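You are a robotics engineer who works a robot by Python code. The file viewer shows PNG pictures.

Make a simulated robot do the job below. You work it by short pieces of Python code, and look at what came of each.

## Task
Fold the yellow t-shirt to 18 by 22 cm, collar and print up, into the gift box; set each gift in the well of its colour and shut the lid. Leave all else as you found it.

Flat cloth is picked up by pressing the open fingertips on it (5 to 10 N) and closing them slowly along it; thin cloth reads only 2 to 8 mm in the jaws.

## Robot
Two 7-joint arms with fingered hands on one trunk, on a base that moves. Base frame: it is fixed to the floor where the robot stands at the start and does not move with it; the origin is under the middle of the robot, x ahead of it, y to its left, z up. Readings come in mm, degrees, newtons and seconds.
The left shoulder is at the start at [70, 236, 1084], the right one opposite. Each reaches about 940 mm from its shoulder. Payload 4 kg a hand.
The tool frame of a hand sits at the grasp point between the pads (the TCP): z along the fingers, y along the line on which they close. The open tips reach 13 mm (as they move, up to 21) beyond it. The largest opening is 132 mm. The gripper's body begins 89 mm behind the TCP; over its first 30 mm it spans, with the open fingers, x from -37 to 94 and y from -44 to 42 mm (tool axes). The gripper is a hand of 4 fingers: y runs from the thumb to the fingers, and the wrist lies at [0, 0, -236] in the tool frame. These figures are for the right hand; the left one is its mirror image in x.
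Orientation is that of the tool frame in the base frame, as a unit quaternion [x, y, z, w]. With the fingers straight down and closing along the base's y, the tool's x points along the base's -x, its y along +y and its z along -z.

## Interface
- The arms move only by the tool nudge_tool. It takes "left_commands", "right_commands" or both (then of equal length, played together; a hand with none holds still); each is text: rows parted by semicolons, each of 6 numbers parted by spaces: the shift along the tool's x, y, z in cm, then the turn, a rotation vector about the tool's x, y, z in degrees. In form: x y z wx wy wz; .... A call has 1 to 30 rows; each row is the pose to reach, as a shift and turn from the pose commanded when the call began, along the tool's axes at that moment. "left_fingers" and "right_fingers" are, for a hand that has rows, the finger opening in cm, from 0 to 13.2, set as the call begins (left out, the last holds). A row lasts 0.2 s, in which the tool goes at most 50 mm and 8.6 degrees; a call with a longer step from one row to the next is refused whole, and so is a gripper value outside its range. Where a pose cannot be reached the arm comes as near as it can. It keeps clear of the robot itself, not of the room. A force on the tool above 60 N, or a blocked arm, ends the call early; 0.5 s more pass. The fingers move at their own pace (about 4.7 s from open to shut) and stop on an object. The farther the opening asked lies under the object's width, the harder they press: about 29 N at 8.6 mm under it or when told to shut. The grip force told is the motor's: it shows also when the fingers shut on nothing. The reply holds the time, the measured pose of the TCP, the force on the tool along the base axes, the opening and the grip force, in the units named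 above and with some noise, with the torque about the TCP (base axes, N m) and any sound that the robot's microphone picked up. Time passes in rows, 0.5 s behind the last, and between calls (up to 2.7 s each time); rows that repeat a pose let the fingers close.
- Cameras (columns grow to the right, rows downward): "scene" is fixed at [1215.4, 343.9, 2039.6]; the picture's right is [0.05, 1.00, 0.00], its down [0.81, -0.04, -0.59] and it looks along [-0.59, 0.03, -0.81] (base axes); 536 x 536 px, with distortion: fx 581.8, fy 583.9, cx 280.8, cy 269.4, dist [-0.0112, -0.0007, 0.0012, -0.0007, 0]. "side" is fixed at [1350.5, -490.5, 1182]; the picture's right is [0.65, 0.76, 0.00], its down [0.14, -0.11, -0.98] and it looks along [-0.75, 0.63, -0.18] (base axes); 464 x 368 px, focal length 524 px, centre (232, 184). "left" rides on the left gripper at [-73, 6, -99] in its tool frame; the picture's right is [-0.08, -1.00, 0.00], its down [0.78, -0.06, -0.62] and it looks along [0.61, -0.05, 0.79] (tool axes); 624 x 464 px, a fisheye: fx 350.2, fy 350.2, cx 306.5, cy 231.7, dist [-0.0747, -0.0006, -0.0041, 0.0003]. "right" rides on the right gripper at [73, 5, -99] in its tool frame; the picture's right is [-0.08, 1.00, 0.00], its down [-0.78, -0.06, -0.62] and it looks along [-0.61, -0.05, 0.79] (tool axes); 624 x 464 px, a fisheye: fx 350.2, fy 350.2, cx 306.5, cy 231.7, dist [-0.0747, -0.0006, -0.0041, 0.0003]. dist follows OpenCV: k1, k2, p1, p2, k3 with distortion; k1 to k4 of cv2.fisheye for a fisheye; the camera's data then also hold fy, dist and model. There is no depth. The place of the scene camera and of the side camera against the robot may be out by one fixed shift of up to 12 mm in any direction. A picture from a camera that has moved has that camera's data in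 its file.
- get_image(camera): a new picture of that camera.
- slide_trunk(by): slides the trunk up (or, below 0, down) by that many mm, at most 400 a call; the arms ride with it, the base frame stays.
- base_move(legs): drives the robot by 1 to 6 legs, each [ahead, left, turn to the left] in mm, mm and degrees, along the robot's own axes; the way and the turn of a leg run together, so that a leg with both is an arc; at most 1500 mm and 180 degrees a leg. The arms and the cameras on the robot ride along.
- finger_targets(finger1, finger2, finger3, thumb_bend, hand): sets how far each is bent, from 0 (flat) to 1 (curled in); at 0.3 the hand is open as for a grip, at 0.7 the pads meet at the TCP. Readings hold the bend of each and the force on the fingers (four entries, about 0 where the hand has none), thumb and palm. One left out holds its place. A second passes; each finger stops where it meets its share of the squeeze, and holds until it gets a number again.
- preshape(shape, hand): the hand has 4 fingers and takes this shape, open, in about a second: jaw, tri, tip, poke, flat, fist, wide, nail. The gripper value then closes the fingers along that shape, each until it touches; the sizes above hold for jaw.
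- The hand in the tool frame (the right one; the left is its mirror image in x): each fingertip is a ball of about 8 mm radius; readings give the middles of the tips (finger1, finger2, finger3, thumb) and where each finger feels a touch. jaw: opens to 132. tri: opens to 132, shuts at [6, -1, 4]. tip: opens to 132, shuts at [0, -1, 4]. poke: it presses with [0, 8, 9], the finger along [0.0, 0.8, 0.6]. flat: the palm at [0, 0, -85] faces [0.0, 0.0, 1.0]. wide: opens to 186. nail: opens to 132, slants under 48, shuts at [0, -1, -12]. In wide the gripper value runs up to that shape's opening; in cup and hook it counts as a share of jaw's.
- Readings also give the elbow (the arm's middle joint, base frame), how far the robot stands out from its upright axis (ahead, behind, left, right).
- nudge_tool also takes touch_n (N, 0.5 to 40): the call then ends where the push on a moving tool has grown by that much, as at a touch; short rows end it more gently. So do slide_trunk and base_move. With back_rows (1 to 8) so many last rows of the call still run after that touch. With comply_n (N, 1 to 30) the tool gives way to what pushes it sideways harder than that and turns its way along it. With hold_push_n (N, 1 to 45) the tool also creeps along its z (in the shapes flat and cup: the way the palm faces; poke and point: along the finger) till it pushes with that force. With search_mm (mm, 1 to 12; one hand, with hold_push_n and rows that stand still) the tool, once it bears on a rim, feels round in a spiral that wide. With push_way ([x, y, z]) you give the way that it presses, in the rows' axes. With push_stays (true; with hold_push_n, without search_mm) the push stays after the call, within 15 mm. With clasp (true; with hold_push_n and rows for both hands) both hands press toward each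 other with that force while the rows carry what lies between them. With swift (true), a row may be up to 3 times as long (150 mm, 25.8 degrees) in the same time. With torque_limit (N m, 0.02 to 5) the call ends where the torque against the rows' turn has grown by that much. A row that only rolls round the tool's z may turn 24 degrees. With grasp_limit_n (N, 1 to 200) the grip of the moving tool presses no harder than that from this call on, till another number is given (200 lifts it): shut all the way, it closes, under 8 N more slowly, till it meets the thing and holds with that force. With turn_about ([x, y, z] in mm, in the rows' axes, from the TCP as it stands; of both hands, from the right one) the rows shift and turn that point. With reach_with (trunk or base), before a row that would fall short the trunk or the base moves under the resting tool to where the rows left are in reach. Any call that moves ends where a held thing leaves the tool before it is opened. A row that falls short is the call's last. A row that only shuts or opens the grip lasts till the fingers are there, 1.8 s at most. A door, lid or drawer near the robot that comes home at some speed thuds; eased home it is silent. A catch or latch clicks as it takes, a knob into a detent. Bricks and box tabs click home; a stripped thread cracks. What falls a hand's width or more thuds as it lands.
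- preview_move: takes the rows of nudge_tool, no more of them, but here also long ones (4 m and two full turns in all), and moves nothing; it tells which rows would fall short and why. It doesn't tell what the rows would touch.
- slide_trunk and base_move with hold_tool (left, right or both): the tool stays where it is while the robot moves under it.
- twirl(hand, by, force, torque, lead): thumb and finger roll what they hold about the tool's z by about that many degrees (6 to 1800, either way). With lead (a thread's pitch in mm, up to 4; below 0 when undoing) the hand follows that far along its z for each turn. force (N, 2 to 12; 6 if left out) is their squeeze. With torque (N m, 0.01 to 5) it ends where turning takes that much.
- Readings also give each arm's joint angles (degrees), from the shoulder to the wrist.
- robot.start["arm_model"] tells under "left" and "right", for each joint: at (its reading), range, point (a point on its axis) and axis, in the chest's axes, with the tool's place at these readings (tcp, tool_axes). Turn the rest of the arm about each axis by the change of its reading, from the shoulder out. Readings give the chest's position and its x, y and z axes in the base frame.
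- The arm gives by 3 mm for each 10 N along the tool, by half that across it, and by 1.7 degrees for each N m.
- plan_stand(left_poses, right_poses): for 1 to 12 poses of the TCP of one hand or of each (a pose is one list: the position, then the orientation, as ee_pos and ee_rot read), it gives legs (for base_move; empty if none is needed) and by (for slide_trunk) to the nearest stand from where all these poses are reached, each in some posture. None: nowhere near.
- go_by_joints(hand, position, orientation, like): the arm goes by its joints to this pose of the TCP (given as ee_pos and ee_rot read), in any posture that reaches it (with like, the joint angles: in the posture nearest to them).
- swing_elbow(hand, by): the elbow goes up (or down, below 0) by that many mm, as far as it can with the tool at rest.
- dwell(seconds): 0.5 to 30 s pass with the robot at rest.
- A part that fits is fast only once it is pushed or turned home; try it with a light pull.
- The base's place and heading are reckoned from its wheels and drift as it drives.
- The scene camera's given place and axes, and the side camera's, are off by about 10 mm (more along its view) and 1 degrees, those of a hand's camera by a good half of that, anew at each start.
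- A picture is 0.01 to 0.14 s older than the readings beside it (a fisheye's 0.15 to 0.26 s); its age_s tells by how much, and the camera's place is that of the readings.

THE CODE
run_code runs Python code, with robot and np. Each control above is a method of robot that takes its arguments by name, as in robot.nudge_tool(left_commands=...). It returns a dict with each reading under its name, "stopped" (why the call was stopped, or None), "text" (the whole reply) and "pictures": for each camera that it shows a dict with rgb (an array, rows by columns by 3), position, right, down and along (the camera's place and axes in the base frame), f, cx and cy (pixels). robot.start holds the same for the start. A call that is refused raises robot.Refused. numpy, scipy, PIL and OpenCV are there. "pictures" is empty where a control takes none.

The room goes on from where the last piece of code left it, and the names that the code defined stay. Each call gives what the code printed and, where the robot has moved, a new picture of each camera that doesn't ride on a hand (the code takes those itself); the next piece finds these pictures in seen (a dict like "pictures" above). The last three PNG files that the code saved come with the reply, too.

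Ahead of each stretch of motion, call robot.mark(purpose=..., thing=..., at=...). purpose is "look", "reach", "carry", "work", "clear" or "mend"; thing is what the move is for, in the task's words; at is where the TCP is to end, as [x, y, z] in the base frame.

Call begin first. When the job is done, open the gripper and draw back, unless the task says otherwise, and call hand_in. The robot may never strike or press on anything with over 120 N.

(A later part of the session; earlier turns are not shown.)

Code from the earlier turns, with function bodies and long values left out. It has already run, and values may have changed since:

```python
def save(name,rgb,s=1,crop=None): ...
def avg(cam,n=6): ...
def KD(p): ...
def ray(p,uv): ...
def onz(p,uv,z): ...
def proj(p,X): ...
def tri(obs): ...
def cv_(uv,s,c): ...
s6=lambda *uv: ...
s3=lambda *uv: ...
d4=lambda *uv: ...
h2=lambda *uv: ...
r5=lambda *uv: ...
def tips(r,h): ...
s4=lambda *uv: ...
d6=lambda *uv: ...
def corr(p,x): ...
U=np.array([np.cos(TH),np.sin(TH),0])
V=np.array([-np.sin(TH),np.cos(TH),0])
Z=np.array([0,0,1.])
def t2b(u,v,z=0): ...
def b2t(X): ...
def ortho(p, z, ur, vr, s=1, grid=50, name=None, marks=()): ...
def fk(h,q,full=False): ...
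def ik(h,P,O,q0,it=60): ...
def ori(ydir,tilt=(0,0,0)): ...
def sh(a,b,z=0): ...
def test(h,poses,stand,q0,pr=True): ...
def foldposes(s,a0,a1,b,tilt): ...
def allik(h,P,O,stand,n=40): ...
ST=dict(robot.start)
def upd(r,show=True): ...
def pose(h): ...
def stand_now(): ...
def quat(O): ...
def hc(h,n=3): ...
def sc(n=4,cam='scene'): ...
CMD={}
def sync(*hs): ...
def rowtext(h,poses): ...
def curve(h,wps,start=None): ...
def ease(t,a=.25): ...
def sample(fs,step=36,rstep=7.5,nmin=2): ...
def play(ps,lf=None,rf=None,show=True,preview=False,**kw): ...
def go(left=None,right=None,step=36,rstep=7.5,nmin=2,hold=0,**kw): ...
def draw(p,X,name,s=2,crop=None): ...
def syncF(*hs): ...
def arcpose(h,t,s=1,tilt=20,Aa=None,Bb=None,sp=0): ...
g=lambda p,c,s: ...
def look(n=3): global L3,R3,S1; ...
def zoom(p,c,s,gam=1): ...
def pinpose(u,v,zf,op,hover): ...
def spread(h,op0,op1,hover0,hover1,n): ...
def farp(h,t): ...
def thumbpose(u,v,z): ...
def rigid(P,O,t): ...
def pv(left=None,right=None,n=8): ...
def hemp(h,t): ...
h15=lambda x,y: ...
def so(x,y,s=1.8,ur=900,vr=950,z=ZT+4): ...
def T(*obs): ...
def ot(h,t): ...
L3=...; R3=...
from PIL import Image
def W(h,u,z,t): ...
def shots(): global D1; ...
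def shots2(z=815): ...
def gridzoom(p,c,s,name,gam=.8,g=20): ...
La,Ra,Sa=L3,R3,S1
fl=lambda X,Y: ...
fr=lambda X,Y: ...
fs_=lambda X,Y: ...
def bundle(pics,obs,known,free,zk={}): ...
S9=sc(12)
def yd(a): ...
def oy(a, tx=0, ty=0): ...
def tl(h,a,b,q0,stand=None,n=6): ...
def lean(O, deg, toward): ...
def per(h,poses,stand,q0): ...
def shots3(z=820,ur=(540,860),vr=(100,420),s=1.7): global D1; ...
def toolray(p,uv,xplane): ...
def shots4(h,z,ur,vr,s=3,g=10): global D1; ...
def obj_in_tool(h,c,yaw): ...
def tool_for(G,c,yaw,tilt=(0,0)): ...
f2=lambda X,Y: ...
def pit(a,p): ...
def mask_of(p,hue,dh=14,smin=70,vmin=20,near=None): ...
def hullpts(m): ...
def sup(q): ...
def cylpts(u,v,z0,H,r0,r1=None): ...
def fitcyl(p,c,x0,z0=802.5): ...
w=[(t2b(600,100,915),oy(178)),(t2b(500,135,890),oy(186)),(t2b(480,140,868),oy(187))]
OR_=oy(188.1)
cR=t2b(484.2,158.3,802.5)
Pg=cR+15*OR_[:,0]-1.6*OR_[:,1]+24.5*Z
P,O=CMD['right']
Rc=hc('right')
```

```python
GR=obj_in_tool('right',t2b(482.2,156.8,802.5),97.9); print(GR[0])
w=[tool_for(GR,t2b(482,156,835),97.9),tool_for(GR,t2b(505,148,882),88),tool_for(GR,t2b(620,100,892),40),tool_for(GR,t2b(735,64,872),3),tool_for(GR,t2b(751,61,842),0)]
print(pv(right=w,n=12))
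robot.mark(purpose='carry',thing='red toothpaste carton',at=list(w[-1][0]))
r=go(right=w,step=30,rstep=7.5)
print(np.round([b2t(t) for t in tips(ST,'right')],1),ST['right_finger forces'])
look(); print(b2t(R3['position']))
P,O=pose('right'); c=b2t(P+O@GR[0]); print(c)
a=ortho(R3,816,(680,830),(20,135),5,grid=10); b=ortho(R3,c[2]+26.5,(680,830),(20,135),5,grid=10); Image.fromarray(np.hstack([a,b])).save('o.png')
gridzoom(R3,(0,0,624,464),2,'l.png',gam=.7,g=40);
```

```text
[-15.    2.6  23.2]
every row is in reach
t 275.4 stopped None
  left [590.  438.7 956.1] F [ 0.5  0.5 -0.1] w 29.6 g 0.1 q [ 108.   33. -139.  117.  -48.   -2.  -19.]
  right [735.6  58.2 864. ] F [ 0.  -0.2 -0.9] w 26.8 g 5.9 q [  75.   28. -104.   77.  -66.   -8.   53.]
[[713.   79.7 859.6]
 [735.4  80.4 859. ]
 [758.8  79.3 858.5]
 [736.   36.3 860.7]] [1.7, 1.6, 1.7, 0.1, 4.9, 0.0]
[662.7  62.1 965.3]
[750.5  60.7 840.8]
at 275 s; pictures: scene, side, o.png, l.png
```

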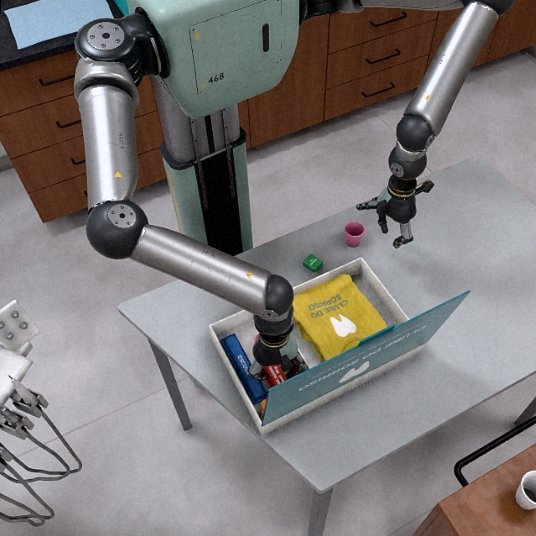

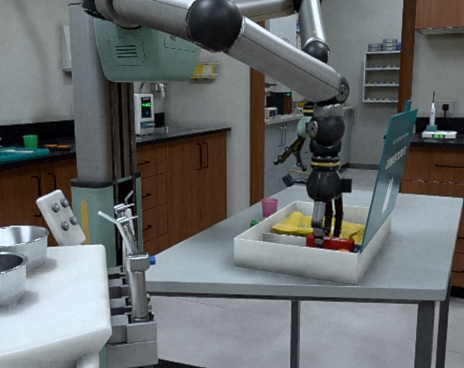

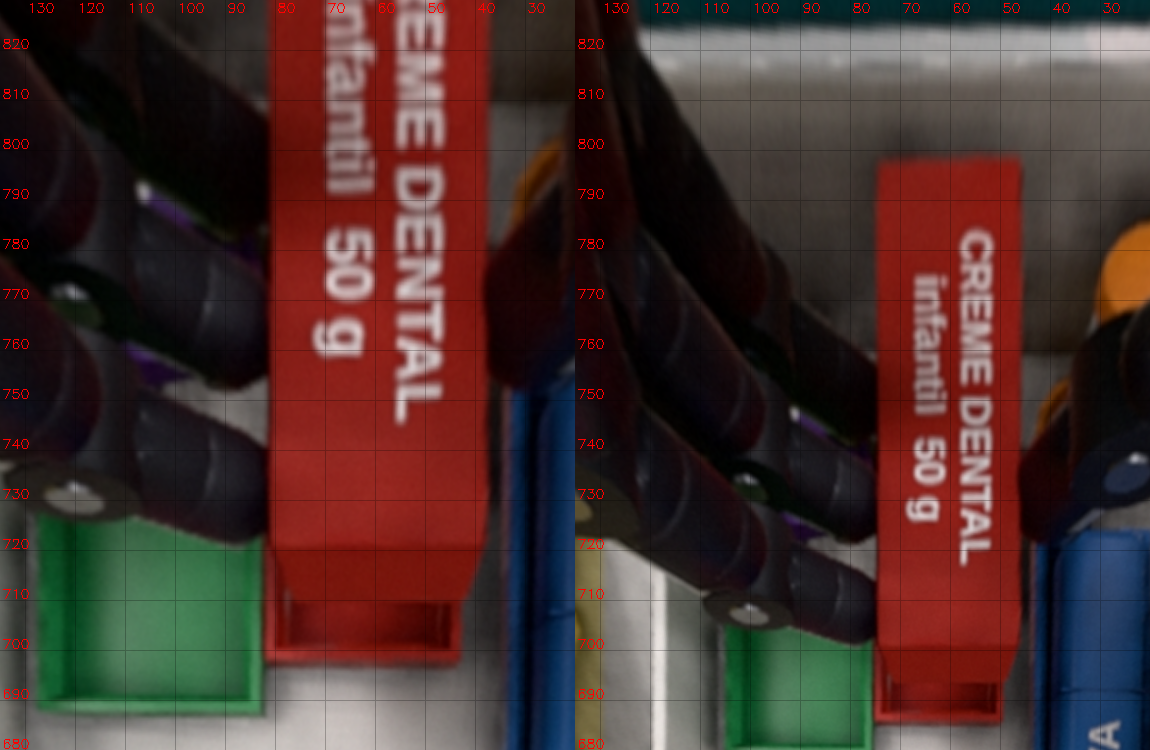

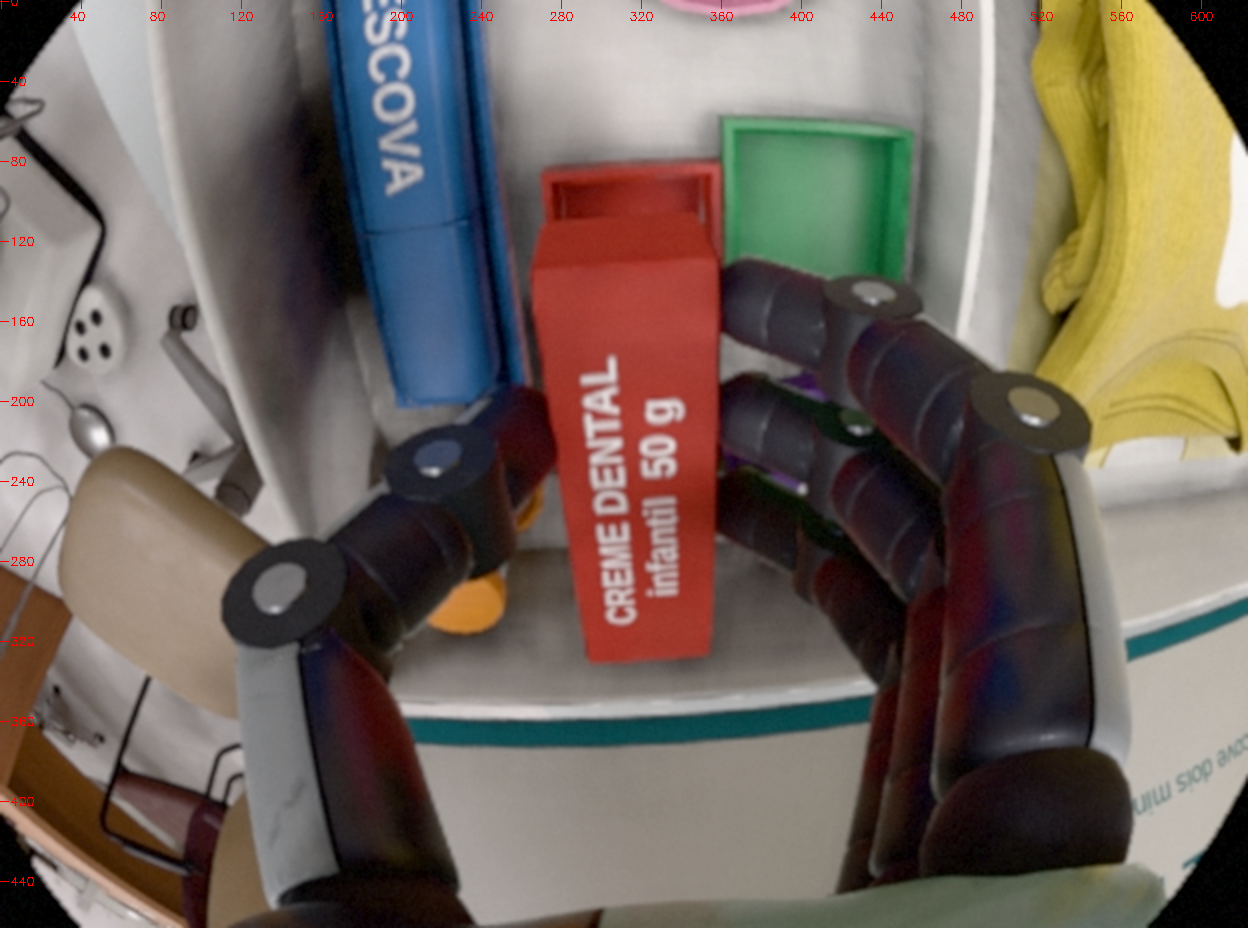

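```python
cW=(753.0,62.9)
robot.mark(purpose='carry',thing='red toothpaste carton',at=list(tool_for(GR,t2b(*cW,807),0)[0]))
r=go(right=[tool_for(GR,t2b(*cW,822),0)],step=9)
r=go(right=[tool_for(GR,t2b(*cW,805),0)],step=3.5,touch_n=2)
P,O=pose('right'); print(b2t(P+O@GR[0])); print(ST['right_finger forces'],ST.get('right_touch')); print(np.round([b2t(t) for t in tips(ST,'right')],1))
Rc=hc('right'); gridzoom(Rc,(130,40,530,360),3,'l.png',gam=.65,g=40);
```

```text
t 276.5 stopped None
  left [589.9 438.7 956.1] F [ 0.3  0.7 -0.1] w 29.6 g 0.1 q [ 108.   33. -139.  117.  -48.   -2.  -19.]
  right [737.6  59.6 844.5] F [ 0.5 -0.3 -0.7] w 26.8 g 6.0 q [  73.   27. -105.   73.  -64.   -8.   52.]
t 278.5 stopped stopped in row 7 (right hand): the force on the tool changed by as much as was asked; the commanded pose now lies on the row's line, as far along as the tool got
  left [589.9 438.8 956.1] F [0.3 0.6 0.1] w 29.6 g 0.1 q [ 108.   33. -139.  116.  -48.   -2.  -19.]
  right [736.9  60.  828.7] F [ 0.5 -0.5  0.4] w 26.8 g 5.6 q [  71.   26. -105.   71.  -63.   -9.   50.]
[751.8  62.5 805.5]
[1.8, 1.6, 1.8, 0.0, 5.2, 0.0] [[23.2, 15.1, 5.8], [0.8, 14.8, 5.3], [-23.0, 15.0, 5.2], [0.8, -14.7, 3.1]]
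[[714.3  81.6 824.3]
 [736.7  81.3 823.7]
 [760.1  81.1 823.2]
 [737.3  38.1 825.4]]
at 278 s; pictures: scene, side, l.png
```

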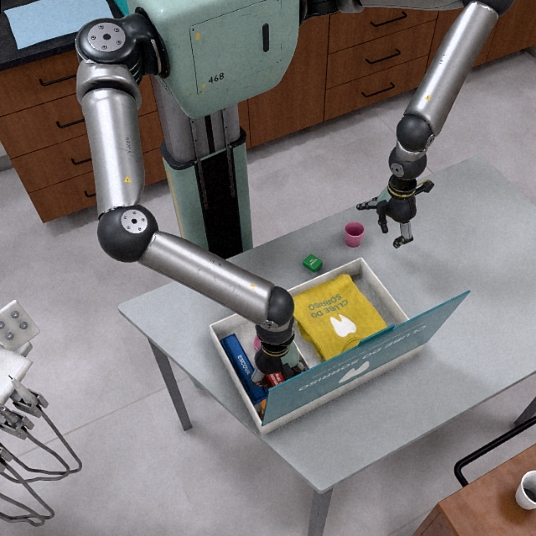

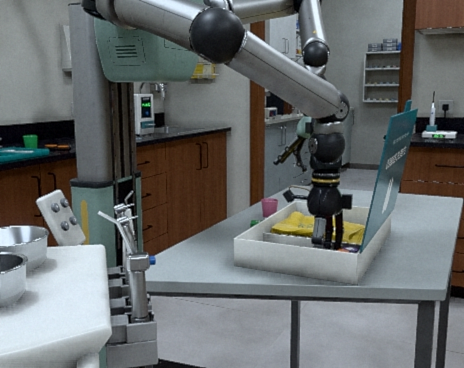

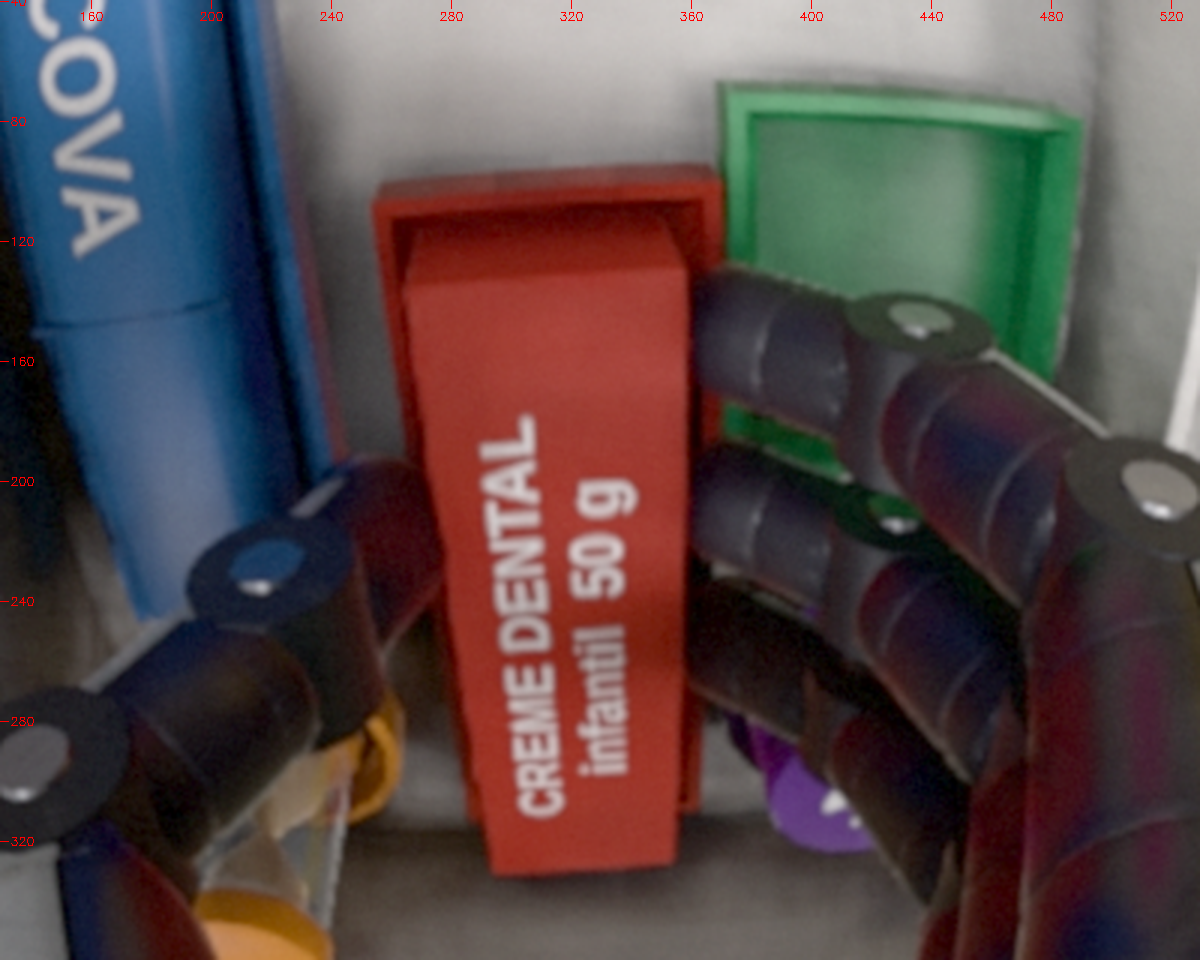

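```python
sync('right'); P,O=CMD['right']
robot.mark(purpose='clear',thing='red toothpaste carton',at=list(t2b(700,90,900)))
r=play({'right':[(P,O)]*3},rf=37)
print(ST['right_finger forces'])
r=go(right=[(P+22*Z,O),(P+48*Z-8*U+4*V,oy(95)),(t2b(690,95,903),oy(115))],step=22)
look(); gridzoom(R3,(0,0,624,464),2,'l.png',gam=.7,g=40)
ims=[ortho(p,819,(455,525),(255,325),6,grid=10) for p in(S9,La,Ra)]
Image.fromarray(np.hstack(ims)).save('o.png')
```

```text
t 280.1 stopped None
  left [589.9 438.9 956.1] F [ 0.4  0.7 -0.1] w 29.6 g 0.0 q [ 108.   33. -139.  116.  -48.   -2.  -19.]
  right [737.7  60.1 829.2] F [0.2 0.4 0.3] w 36.0 g 0.0 q [  71.   26. -105.   71.  -63.   -9.   50.]
[0.0, 0.0, 0.0, 0.0, 0.7, 0.0]
t 282.1 stopped None
  left [590.  438.9 956.1] F [ 0.4  0.6 -0.1] w 29.6 g 0.1 q [ 108.   33. -139.  116.  -48.   -2.  -19.]
  right [690.9  94.9 903.5] F [ 0.4  0.1 -0.2] w 37.2 g 0.2 q [  79.   29. -104.   90.  -70.  -10.   41.]
at 282 s; pictures: scene, side, l.png, o.png
```

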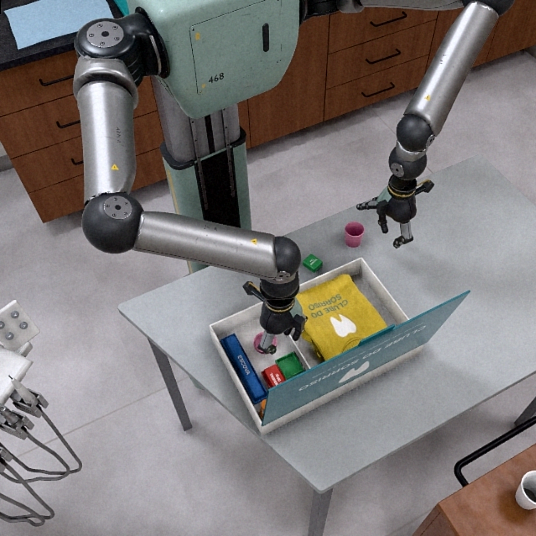

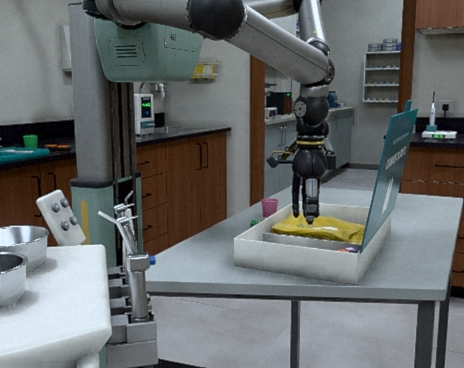

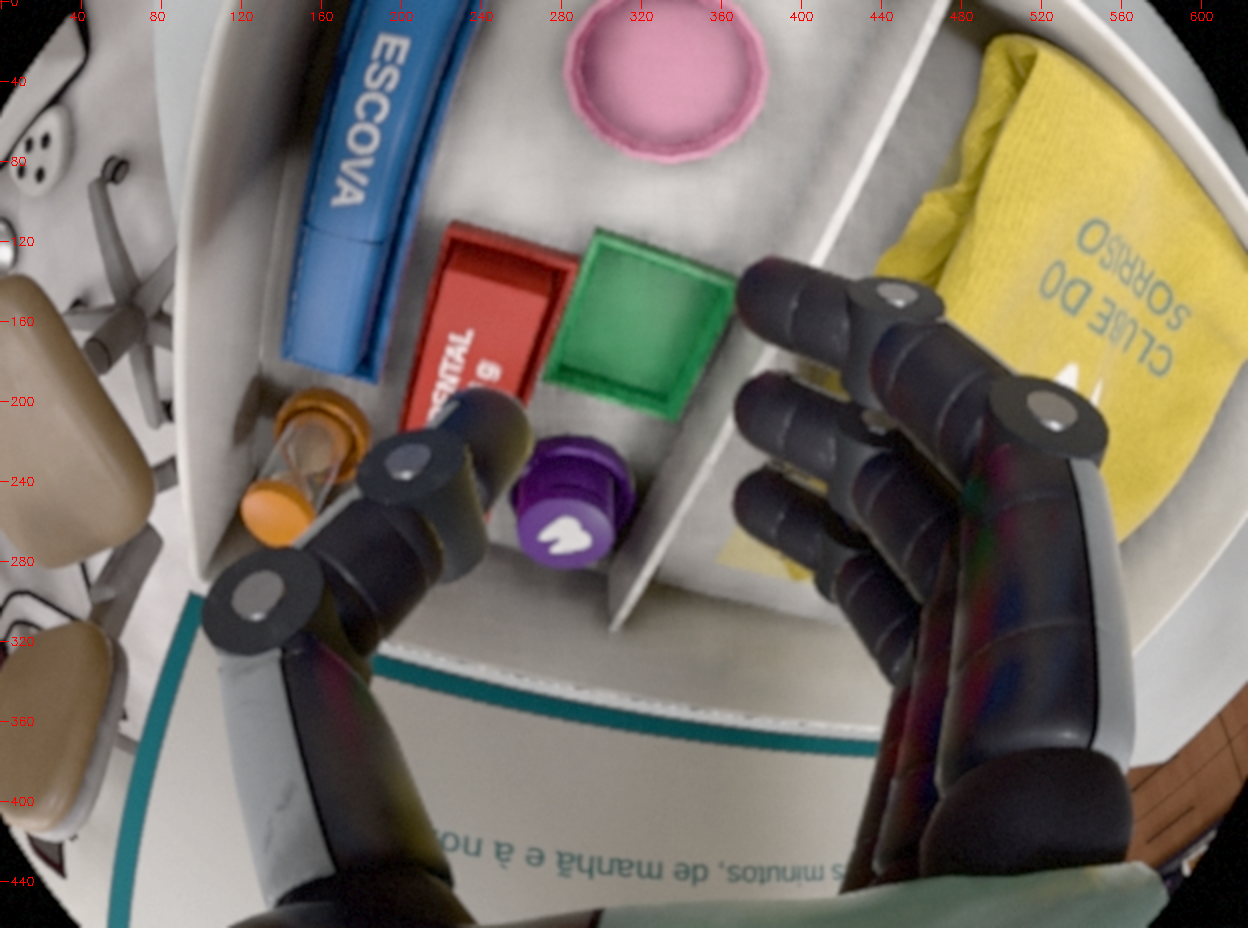

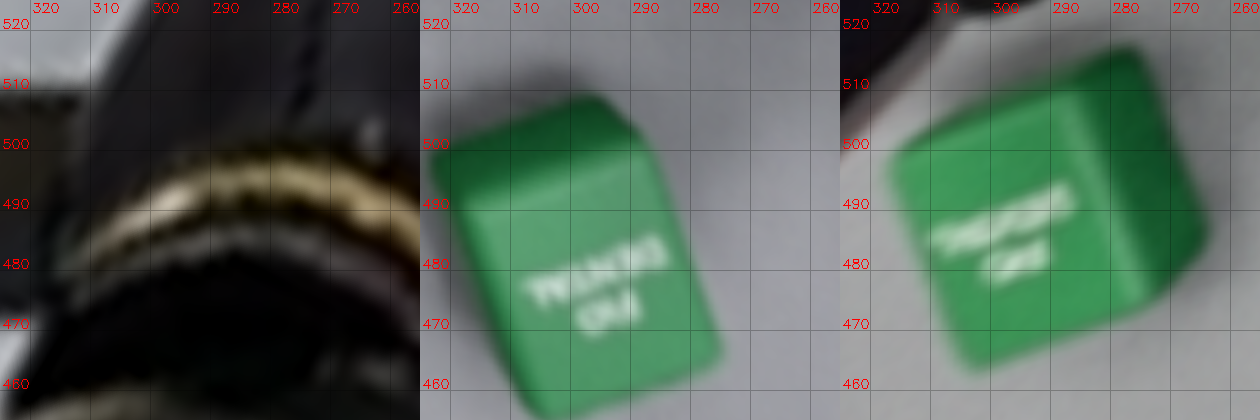

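```python
Rw7=R3
w=[(t2b(590,195,910),oy(160)),(t2b(500,280,888),oy(197)),(t2b(486,294,858),oy(201.5))]
print(pv(right=w))
robot.mark(purpose='reach',thing='green floss box',at=list(w[-1][0]))
r=upd(robot.preshape(shape='tip',hand='right'),False)
r=go(right=w,step=30,rf=54)
shots4('right',820,(455,525),(260,330),8)
```

```text
every row is in reach
t 286.8 stopped None
  left [589.8 439.7 955.8] F [0.3 0.5 0. ] w 29.6 g 0.1 q [ 108.   33. -139.  116.  -48.   -2.  -19.]
  right [485.9 293.6 858.9] F [ 0.5 -0.1  0.5] w 54.8 g 0.0 q [  75.   -5. -116.   96.  -67.  -18.   -5.]
at 287 s; pictures: scene, side, o.png, d.png, l.png
```

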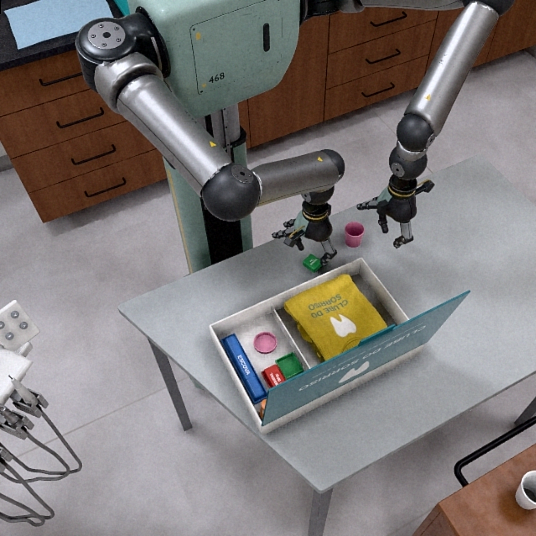

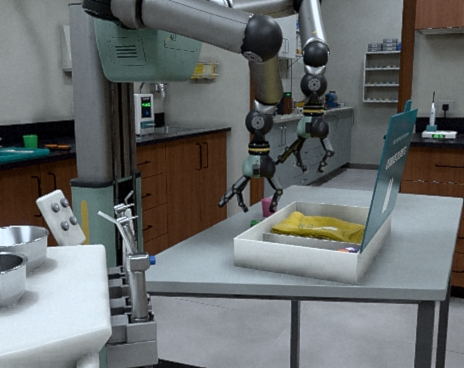

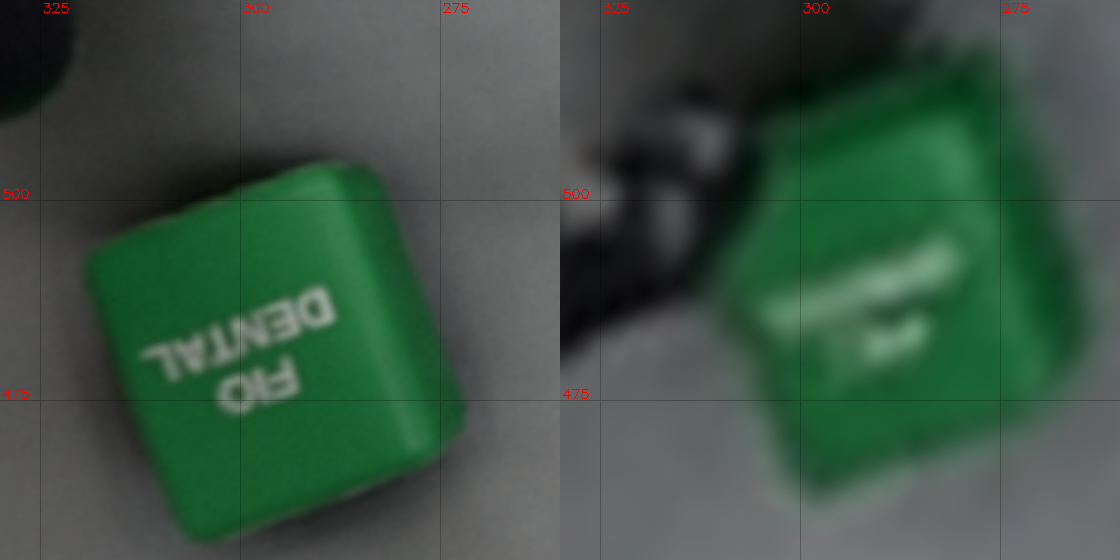

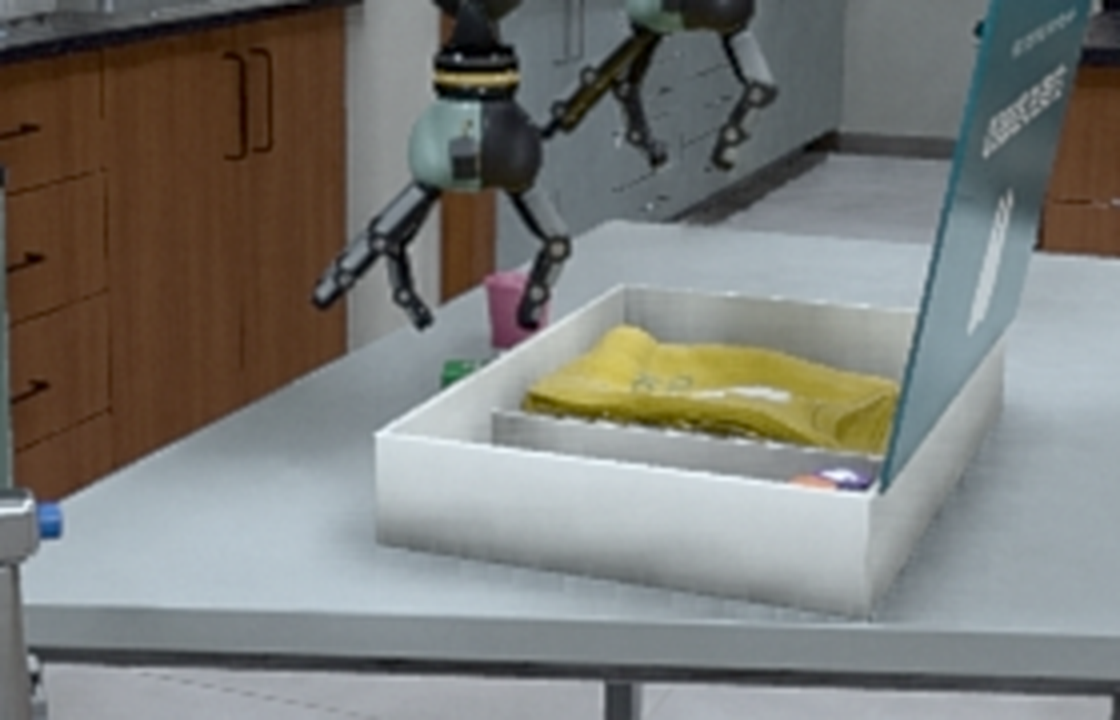

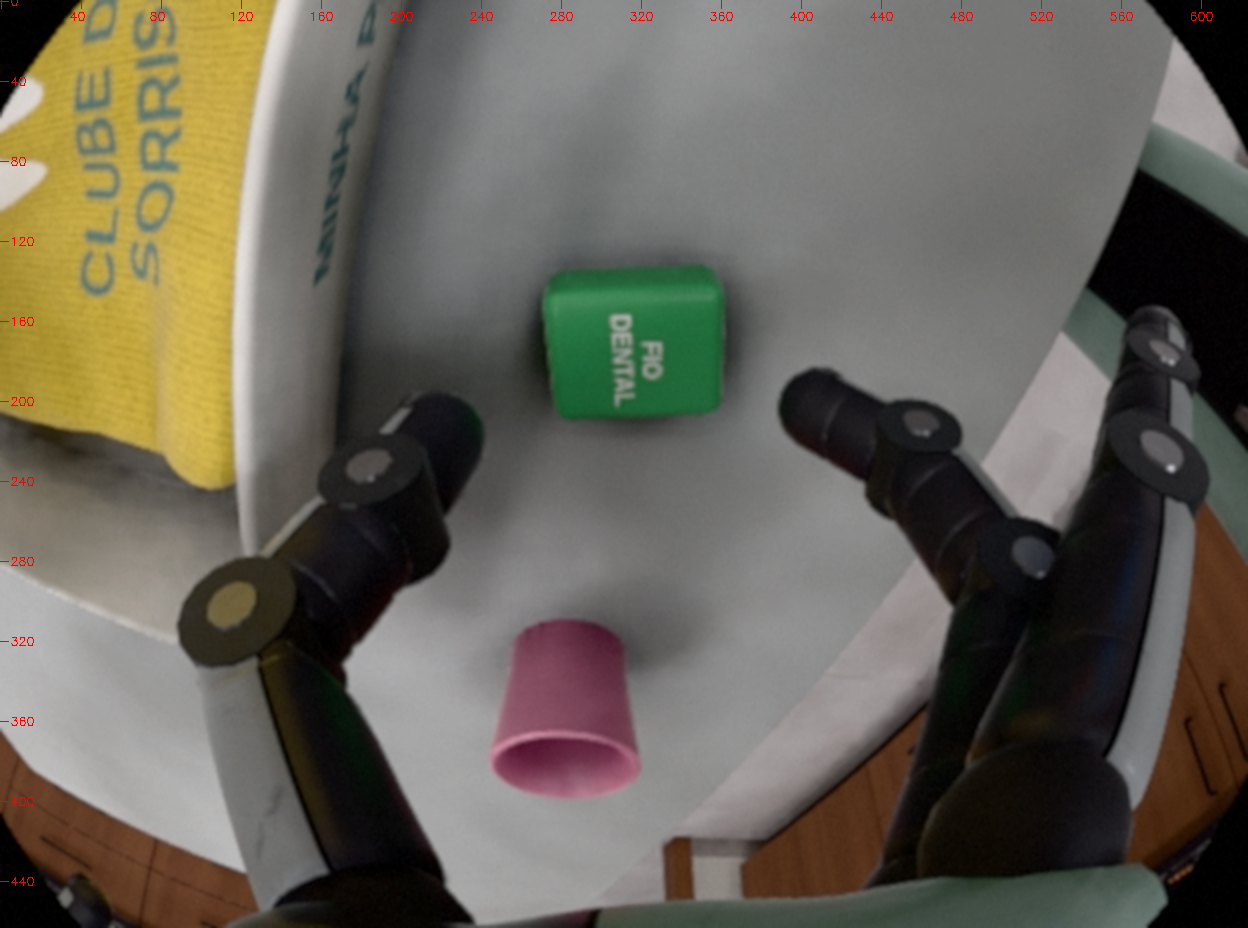

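```python
OG=oy(200); cG=t2b(481.3,299.0,802.5)
Pg=cG+3*OG[:,0]-1.6*OG[:,1]+17.3*Z
robot.mark(purpose='reach',thing='green floss box',at=list(Pg))
r=go(right=[(Pg+18*Z,OG),(Pg,OG)],step=14,rf=51)
print(np.round([b2t(t) for t in tips(ST,'right')],1))
P,O=CMD['right']
r=play({'right':[(P,O)]*4},rf=25,grasp_limit_n=7)
print(ST['right_finger forces'],ST['right_fingertips'],ST.get('right_touch'))
Rc=hc('right'); a=ortho(Rc,819,(450,520),(265,335),10,grid=5,name='o.png')
gridzoom(Rc,(130,80,490,340),3,'l.png',gam=.8,g=40);
```

```text
t 288.1 stopped None
  left [589.9 439.7 955.9] F [ 0.7  0.6 -0.1] w 29.6 g 0.1 q [ 108.   33. -139.  116.  -48.   -2.  -19.]
  right [483.6 297.1 820.7] F [ 0.   0.  -0.3] w 50.4 g 0.1 q [  71.   -7. -120.   90.  -63.  -19.   -8.]
[[398.4 240.8 831.3]
 [453.  284.9 815.1]
 [385.6 285.7 827.9]
 [516.2 309.4 816.5]]
t 289.6 stopped None
  left [589.9 439.6 955.9] F [ 0.5  0.8 -0.1] w 29.6 g 0.0 q [ 108.   33. -139.  116.  -48.   -2.  -19.]
  right [483.5 296.9 820.9] F [ 0.   0.1 -0.2] w 38.4 g 6.8 q [  71.   -7. -120.   90.  -63.  -19.   -8.]
[0.1, 5.7, 0.0, 0.0, 5.7, 0.0] [[22.4, 89.6, -2.7], [0.2, 26.5, 4.8], [-22.9, 83.9, 1.8], [-0.4, -27.6, 2.5]] [None, [0.1, 21.0, 4.2], None, [0.3, -21.3, 2.5]]
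at 290 s; pictures: scene, side, o.png, l.png
```

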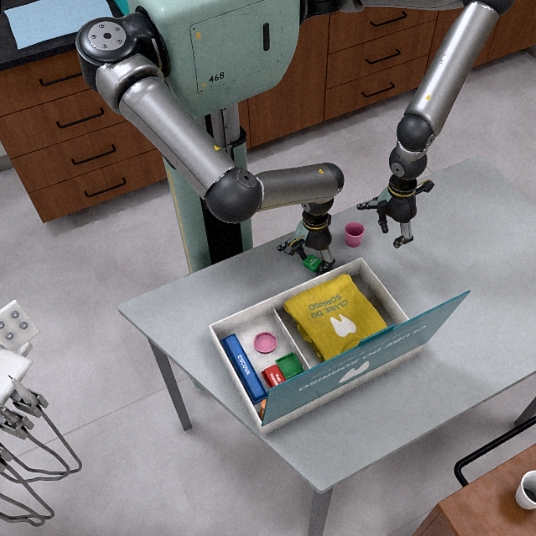

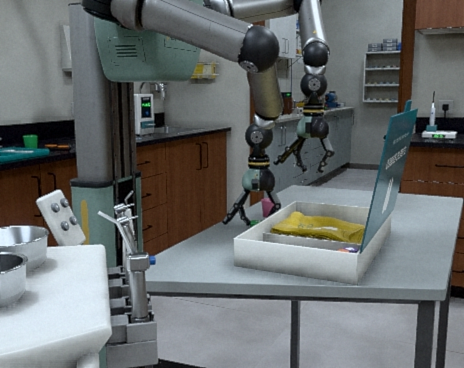

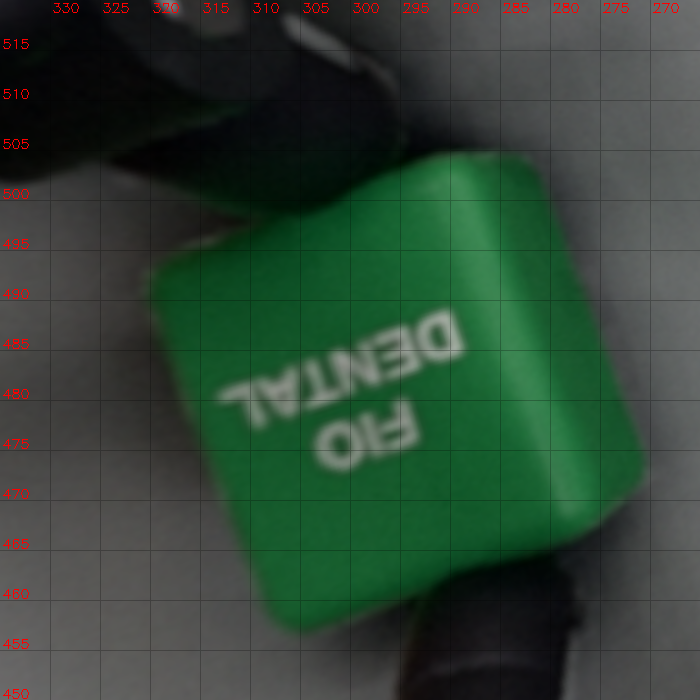

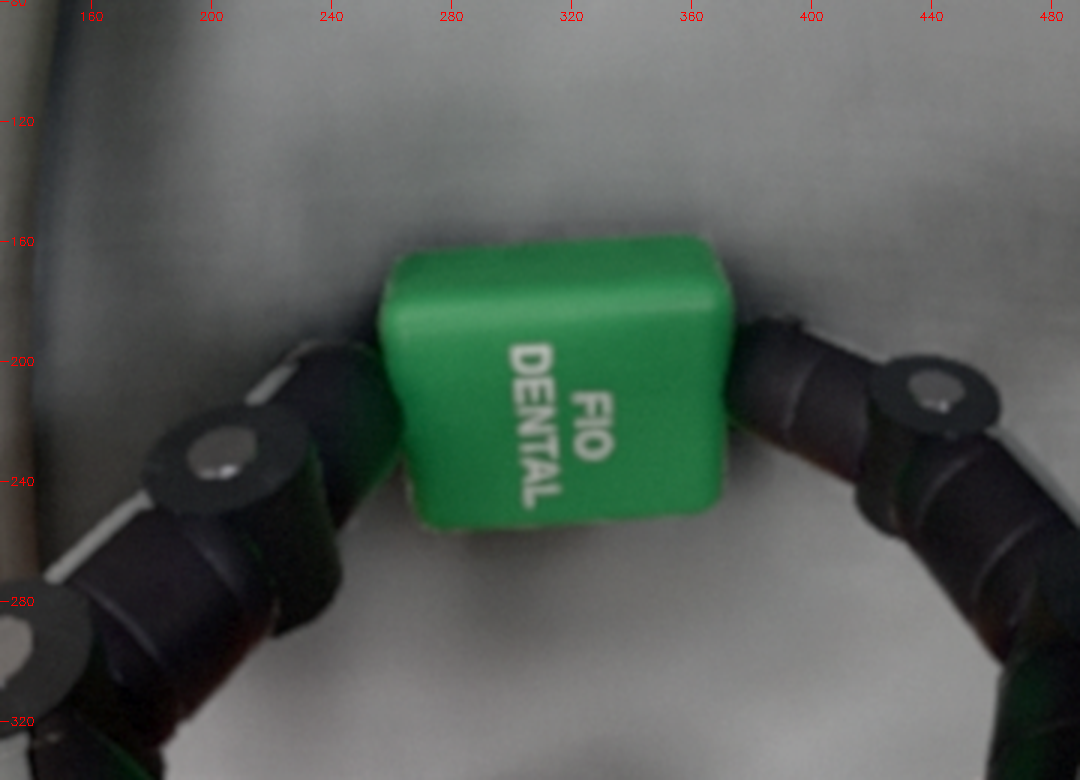

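```python
GG=obj_in_tool('right',t2b(481.2,299.8,802.5),20.3); print(GG[0])
qL=ST['left_joint angles']
for p_ in(0,10,15,20):
    OC=lean(oy(180),p_,90)
    print(p_,tl('left',pose('left'),[(t2b(468,430,900),OC),(t2b(468,426,848),OC),(t2b(490,400,935),OC)],qL),tl('left',pose('left'),[(t2b(560,280,935),OC),(t2b(634,84,925),OC),(t2b(634,84,850),OC)],qL))
cm=hullpts(mask_of(R3,165,dh=12,smin=60,near=(283,355)))
f=fitcyl(R3,cm,[468,430,50,21,25]); print(f)
look(); cm=hullpts(mask_of(L3,165,dh=12,smin=60,near=(135,130))); print(fitcyl(L3,cm,[468,430,50,21,25]))
```

```text
[-3.6  1.1 18.4]
0 (np.float64(0.0), np.float64(9.1), array([  91.,   39., -124.,  129.,  -62.,  -20.,  -10.])) (np.float64(0.0), np.float64(3.6), array([  74.,  -19., -118.,   56.,  -63.,   -0.,  -16.]))
10 (np.float64(0.0), np.float64(9.1), array([  90.,   50., -125.,  129.,  -52.,  -17.,  -24.])) (np.float64(0.0), np.float64(9.5), array([  80.,  -12., -124.,   69.,  -47.,    3.,  -10.]))
15 (np.float64(0.0), np.float64(9.1), array([  89.,   55., -125.,  129.,  -48.,  -14.,  -31.])) (np.float64(0.0), np.float64(9.5), array([  80.,   -8., -125.,   73.,  -40.,    3.,  -10.]))
20 (np.float64(0.0), np.float64(9.1), array([  88.,   60., -125.,  128.,  -43.,  -10.,  -37.])) (np.float64(0.0), np.float64(9.5), array([  80.,   -5., -126.,   76.,  -34.,    2.,  -12.]))
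(array([460.9, 434. ,  50.4,  21.6,  25.2]), np.float64(0.14494866271156534))
(array([458.1, 429.1,  50.1,  21.3,  26.2]), np.float64(0.23937921708293))
at 290 s; pictures: l.png
```

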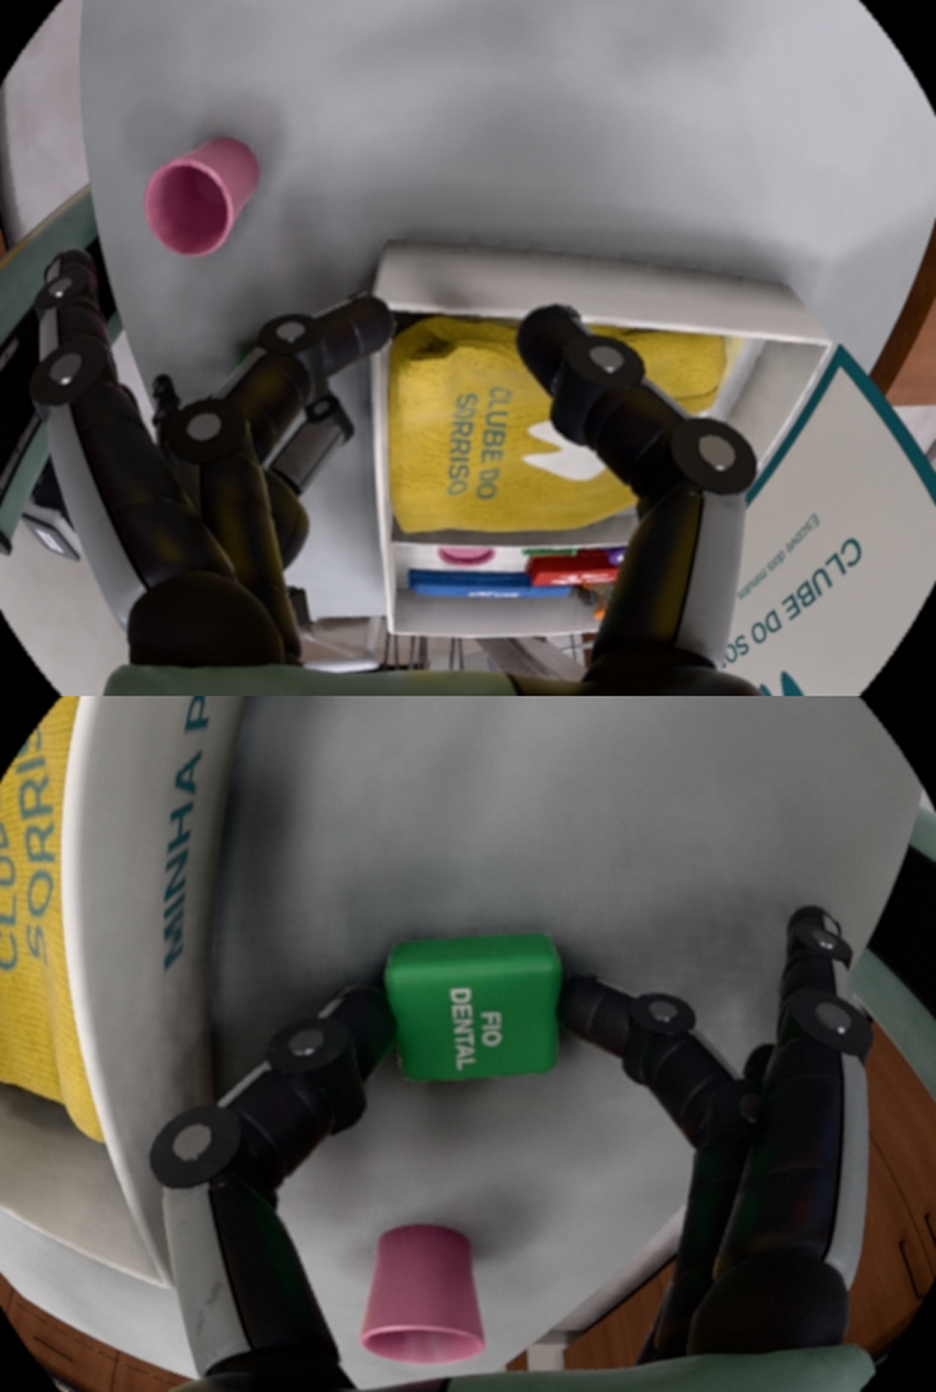

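```python
OC=lean(oy(180),10,90)
wr=[tool_for(GG,t2b(481,298,835),20.3),tool_for(GG,t2b(505,268,882),17),tool_for(GG,t2b(620,160,892),7),tool_for(GG,t2b(700,109,872),2),tool_for(GG,t2b(712,105,838),2)]
wl=[(t2b(545,450,945),lean(oy(180),4,90)),(t2b(459,437,897),OC)]
print(pv(wl,wr,n=12))
robot.mark(purpose='carry',thing='green floss box',at=list(wr[-1][0]))
r=upd(robot.preshape(shape='jaw',hand='left'),False)
r=go(wl,wr,step=30,lf=70)
print(np.round([b2t(t) for t in tips(ST,'right')],1),ST['right_finger forces'])
look(); print(b2t(R3['position']))
P,O=pose('right'); c=b2t(P+O@GG[0]); print(c)
a=ortho(R3,816,(670,760),(60,150),6,grid=5); b=ortho(R3,c[2]+16.5,(670,760),(60,150),6,grid=5); Image.fromarray(np.hstack([a,b])).save('o.png')
cm=hullpts(mask_of(L3,165,dh=12,smin=60,near=(310,150))); print(fitcyl(L3,cm,[468,430,50,21,25]))
```

```text
every row is in reach
t 295.4 stopped None
  left [459.  437.  897.7] F [ 0.4  0.8 -0.2] w 69.6 g 0.1 q [  82.   58. -124.  130.  -49.  -23.  -35.]
  right [713.9 101.7 856.7] F [ 0.5  0.1 -0.4] w 38.4 g 7.0 q [  81.   22. -117.   80.  -59.   -4.  -28.]
[[628.5  75.2 856.8]
 [687.4 100.4 852. ]
 [629.6 121.5 854.8]
 [741.4 103.2 854.1]] [0.0, 5.9, 0.1, 0.1, 5.9, 0.0]
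[713.2  29.2 958.1]
[712.6 105.2 838.3]
(array([459.4, 425. ,  49.6,  21.5,  25.9]), np.float64(0.15925391607049408))
at 295 s; pictures: scene, side, l.png, o.png
```

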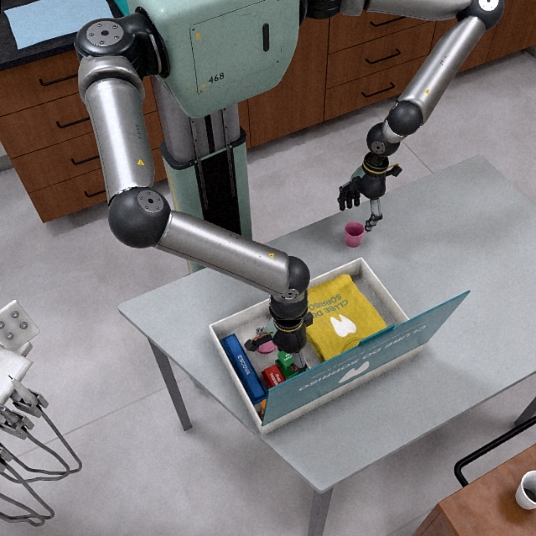

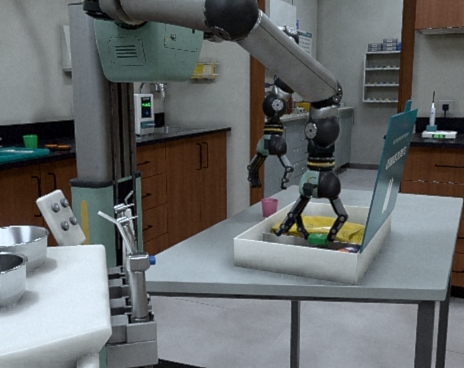

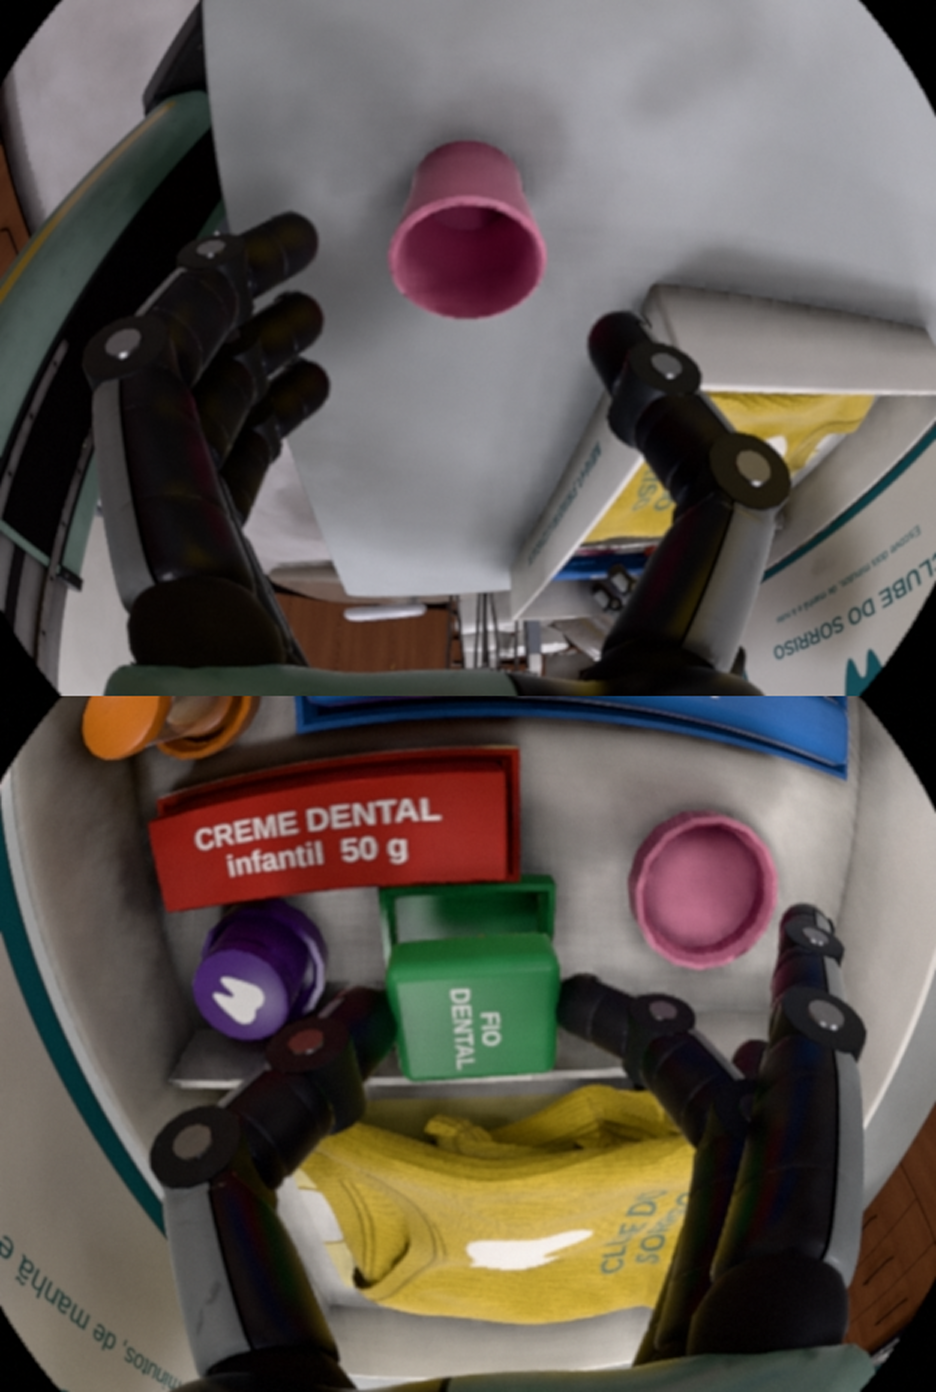

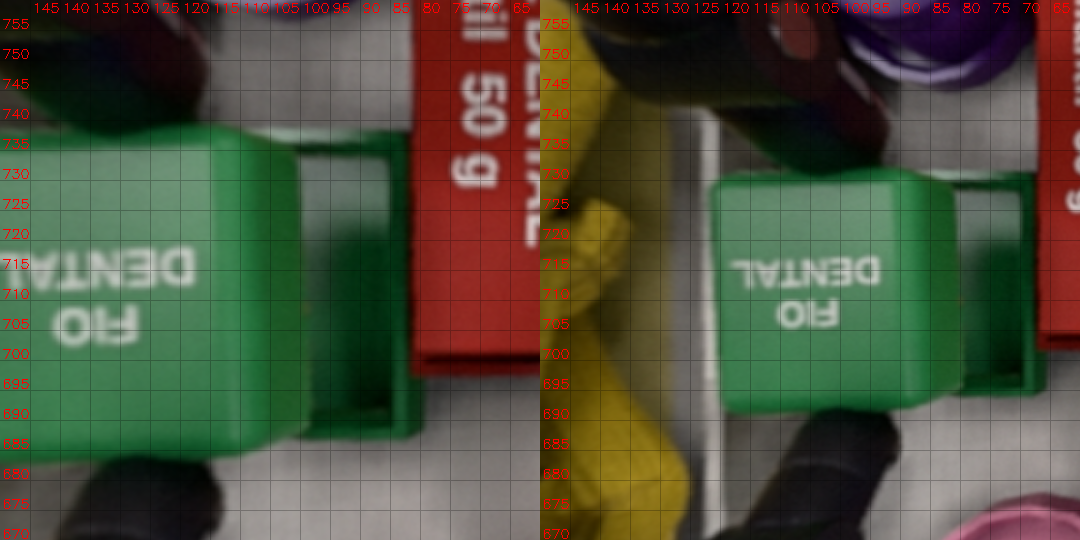

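```python
cW=(713.3,105.6)
cC=t2b(459.4,425,802.5); Pc=cC+41*Z-OC@np.array([0,-1,4.7])
robot.mark(purpose='carry',thing='green floss box',at=list(tool_for(GG,t2b(*cW,810),2)[0]))
r=go([(Pc+22*Z,OC),(Pc,OC)],[tool_for(GG,t2b(*cW,821),2)],step=15,lf=64)
r=go(right=[tool_for(GG,t2b(*cW,806),2)],step=3.5,touch_n=2)
P,O=pose('right'); print(b2t(P+O@GG[0])); print(ST['right_finger forces'],ST.get('right_touch')); print(np.round([b2t(t) for t in tips(ST,'right')],1)); print(np.round([b2t(t) for t in tips(ST,'left')],1))
look()
```

```text
t 296.9 stopped None
  left [458.5 424.6 848.5] F [0.5 0.8 0. ] w 64.4 g 0.1 q [  75.   54. -125.  123.  -43.  -26.  -38.]
  right [715.2 102.3 839.7] F [ 0.8 -0.2 -0.6] w 38.4 g 7.3 q [  79.   21. -117.   77.  -58.   -4.  -29.]
t 298.5 stopped stopped in row 6 (right hand): the force on the tool changed by as much as was asked; the commanded pose now lies on the row's line, as far along as the tool got
  left [458.7 424.7 848.6] F [0.5 0.6 0. ] w 64.4 g 0.0 q [  75.   54. -125.  123.  -43.  -26.  -38.]
  right [715.3 103.1 828.7] F [ 0.1  0.  -0.3] w 38.8 g 7.4 q [  78.   20. -118.   76.  -57.   -4.  -30.]
[714.  106.6 810.3]
[0.0, 6.6, 0.0, 0.0, 6.5, 0.0] [None, [0.0, 20.8, 5.2], None, [0.5, -21.5, 3.9]]
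[[629.9  76.6 829.1]
 [688.8 101.8 824.1]
 [631.  122.9 827.1]
 [742.8 104.6 826. ]]
[[418.6 446.6 839.3]
 [418.8 424.  843.4]
 [418.4 400.6 846.9]
 [500.1 424.4 845.3]]
at 299 s; pictures: scene, side, l.png
```

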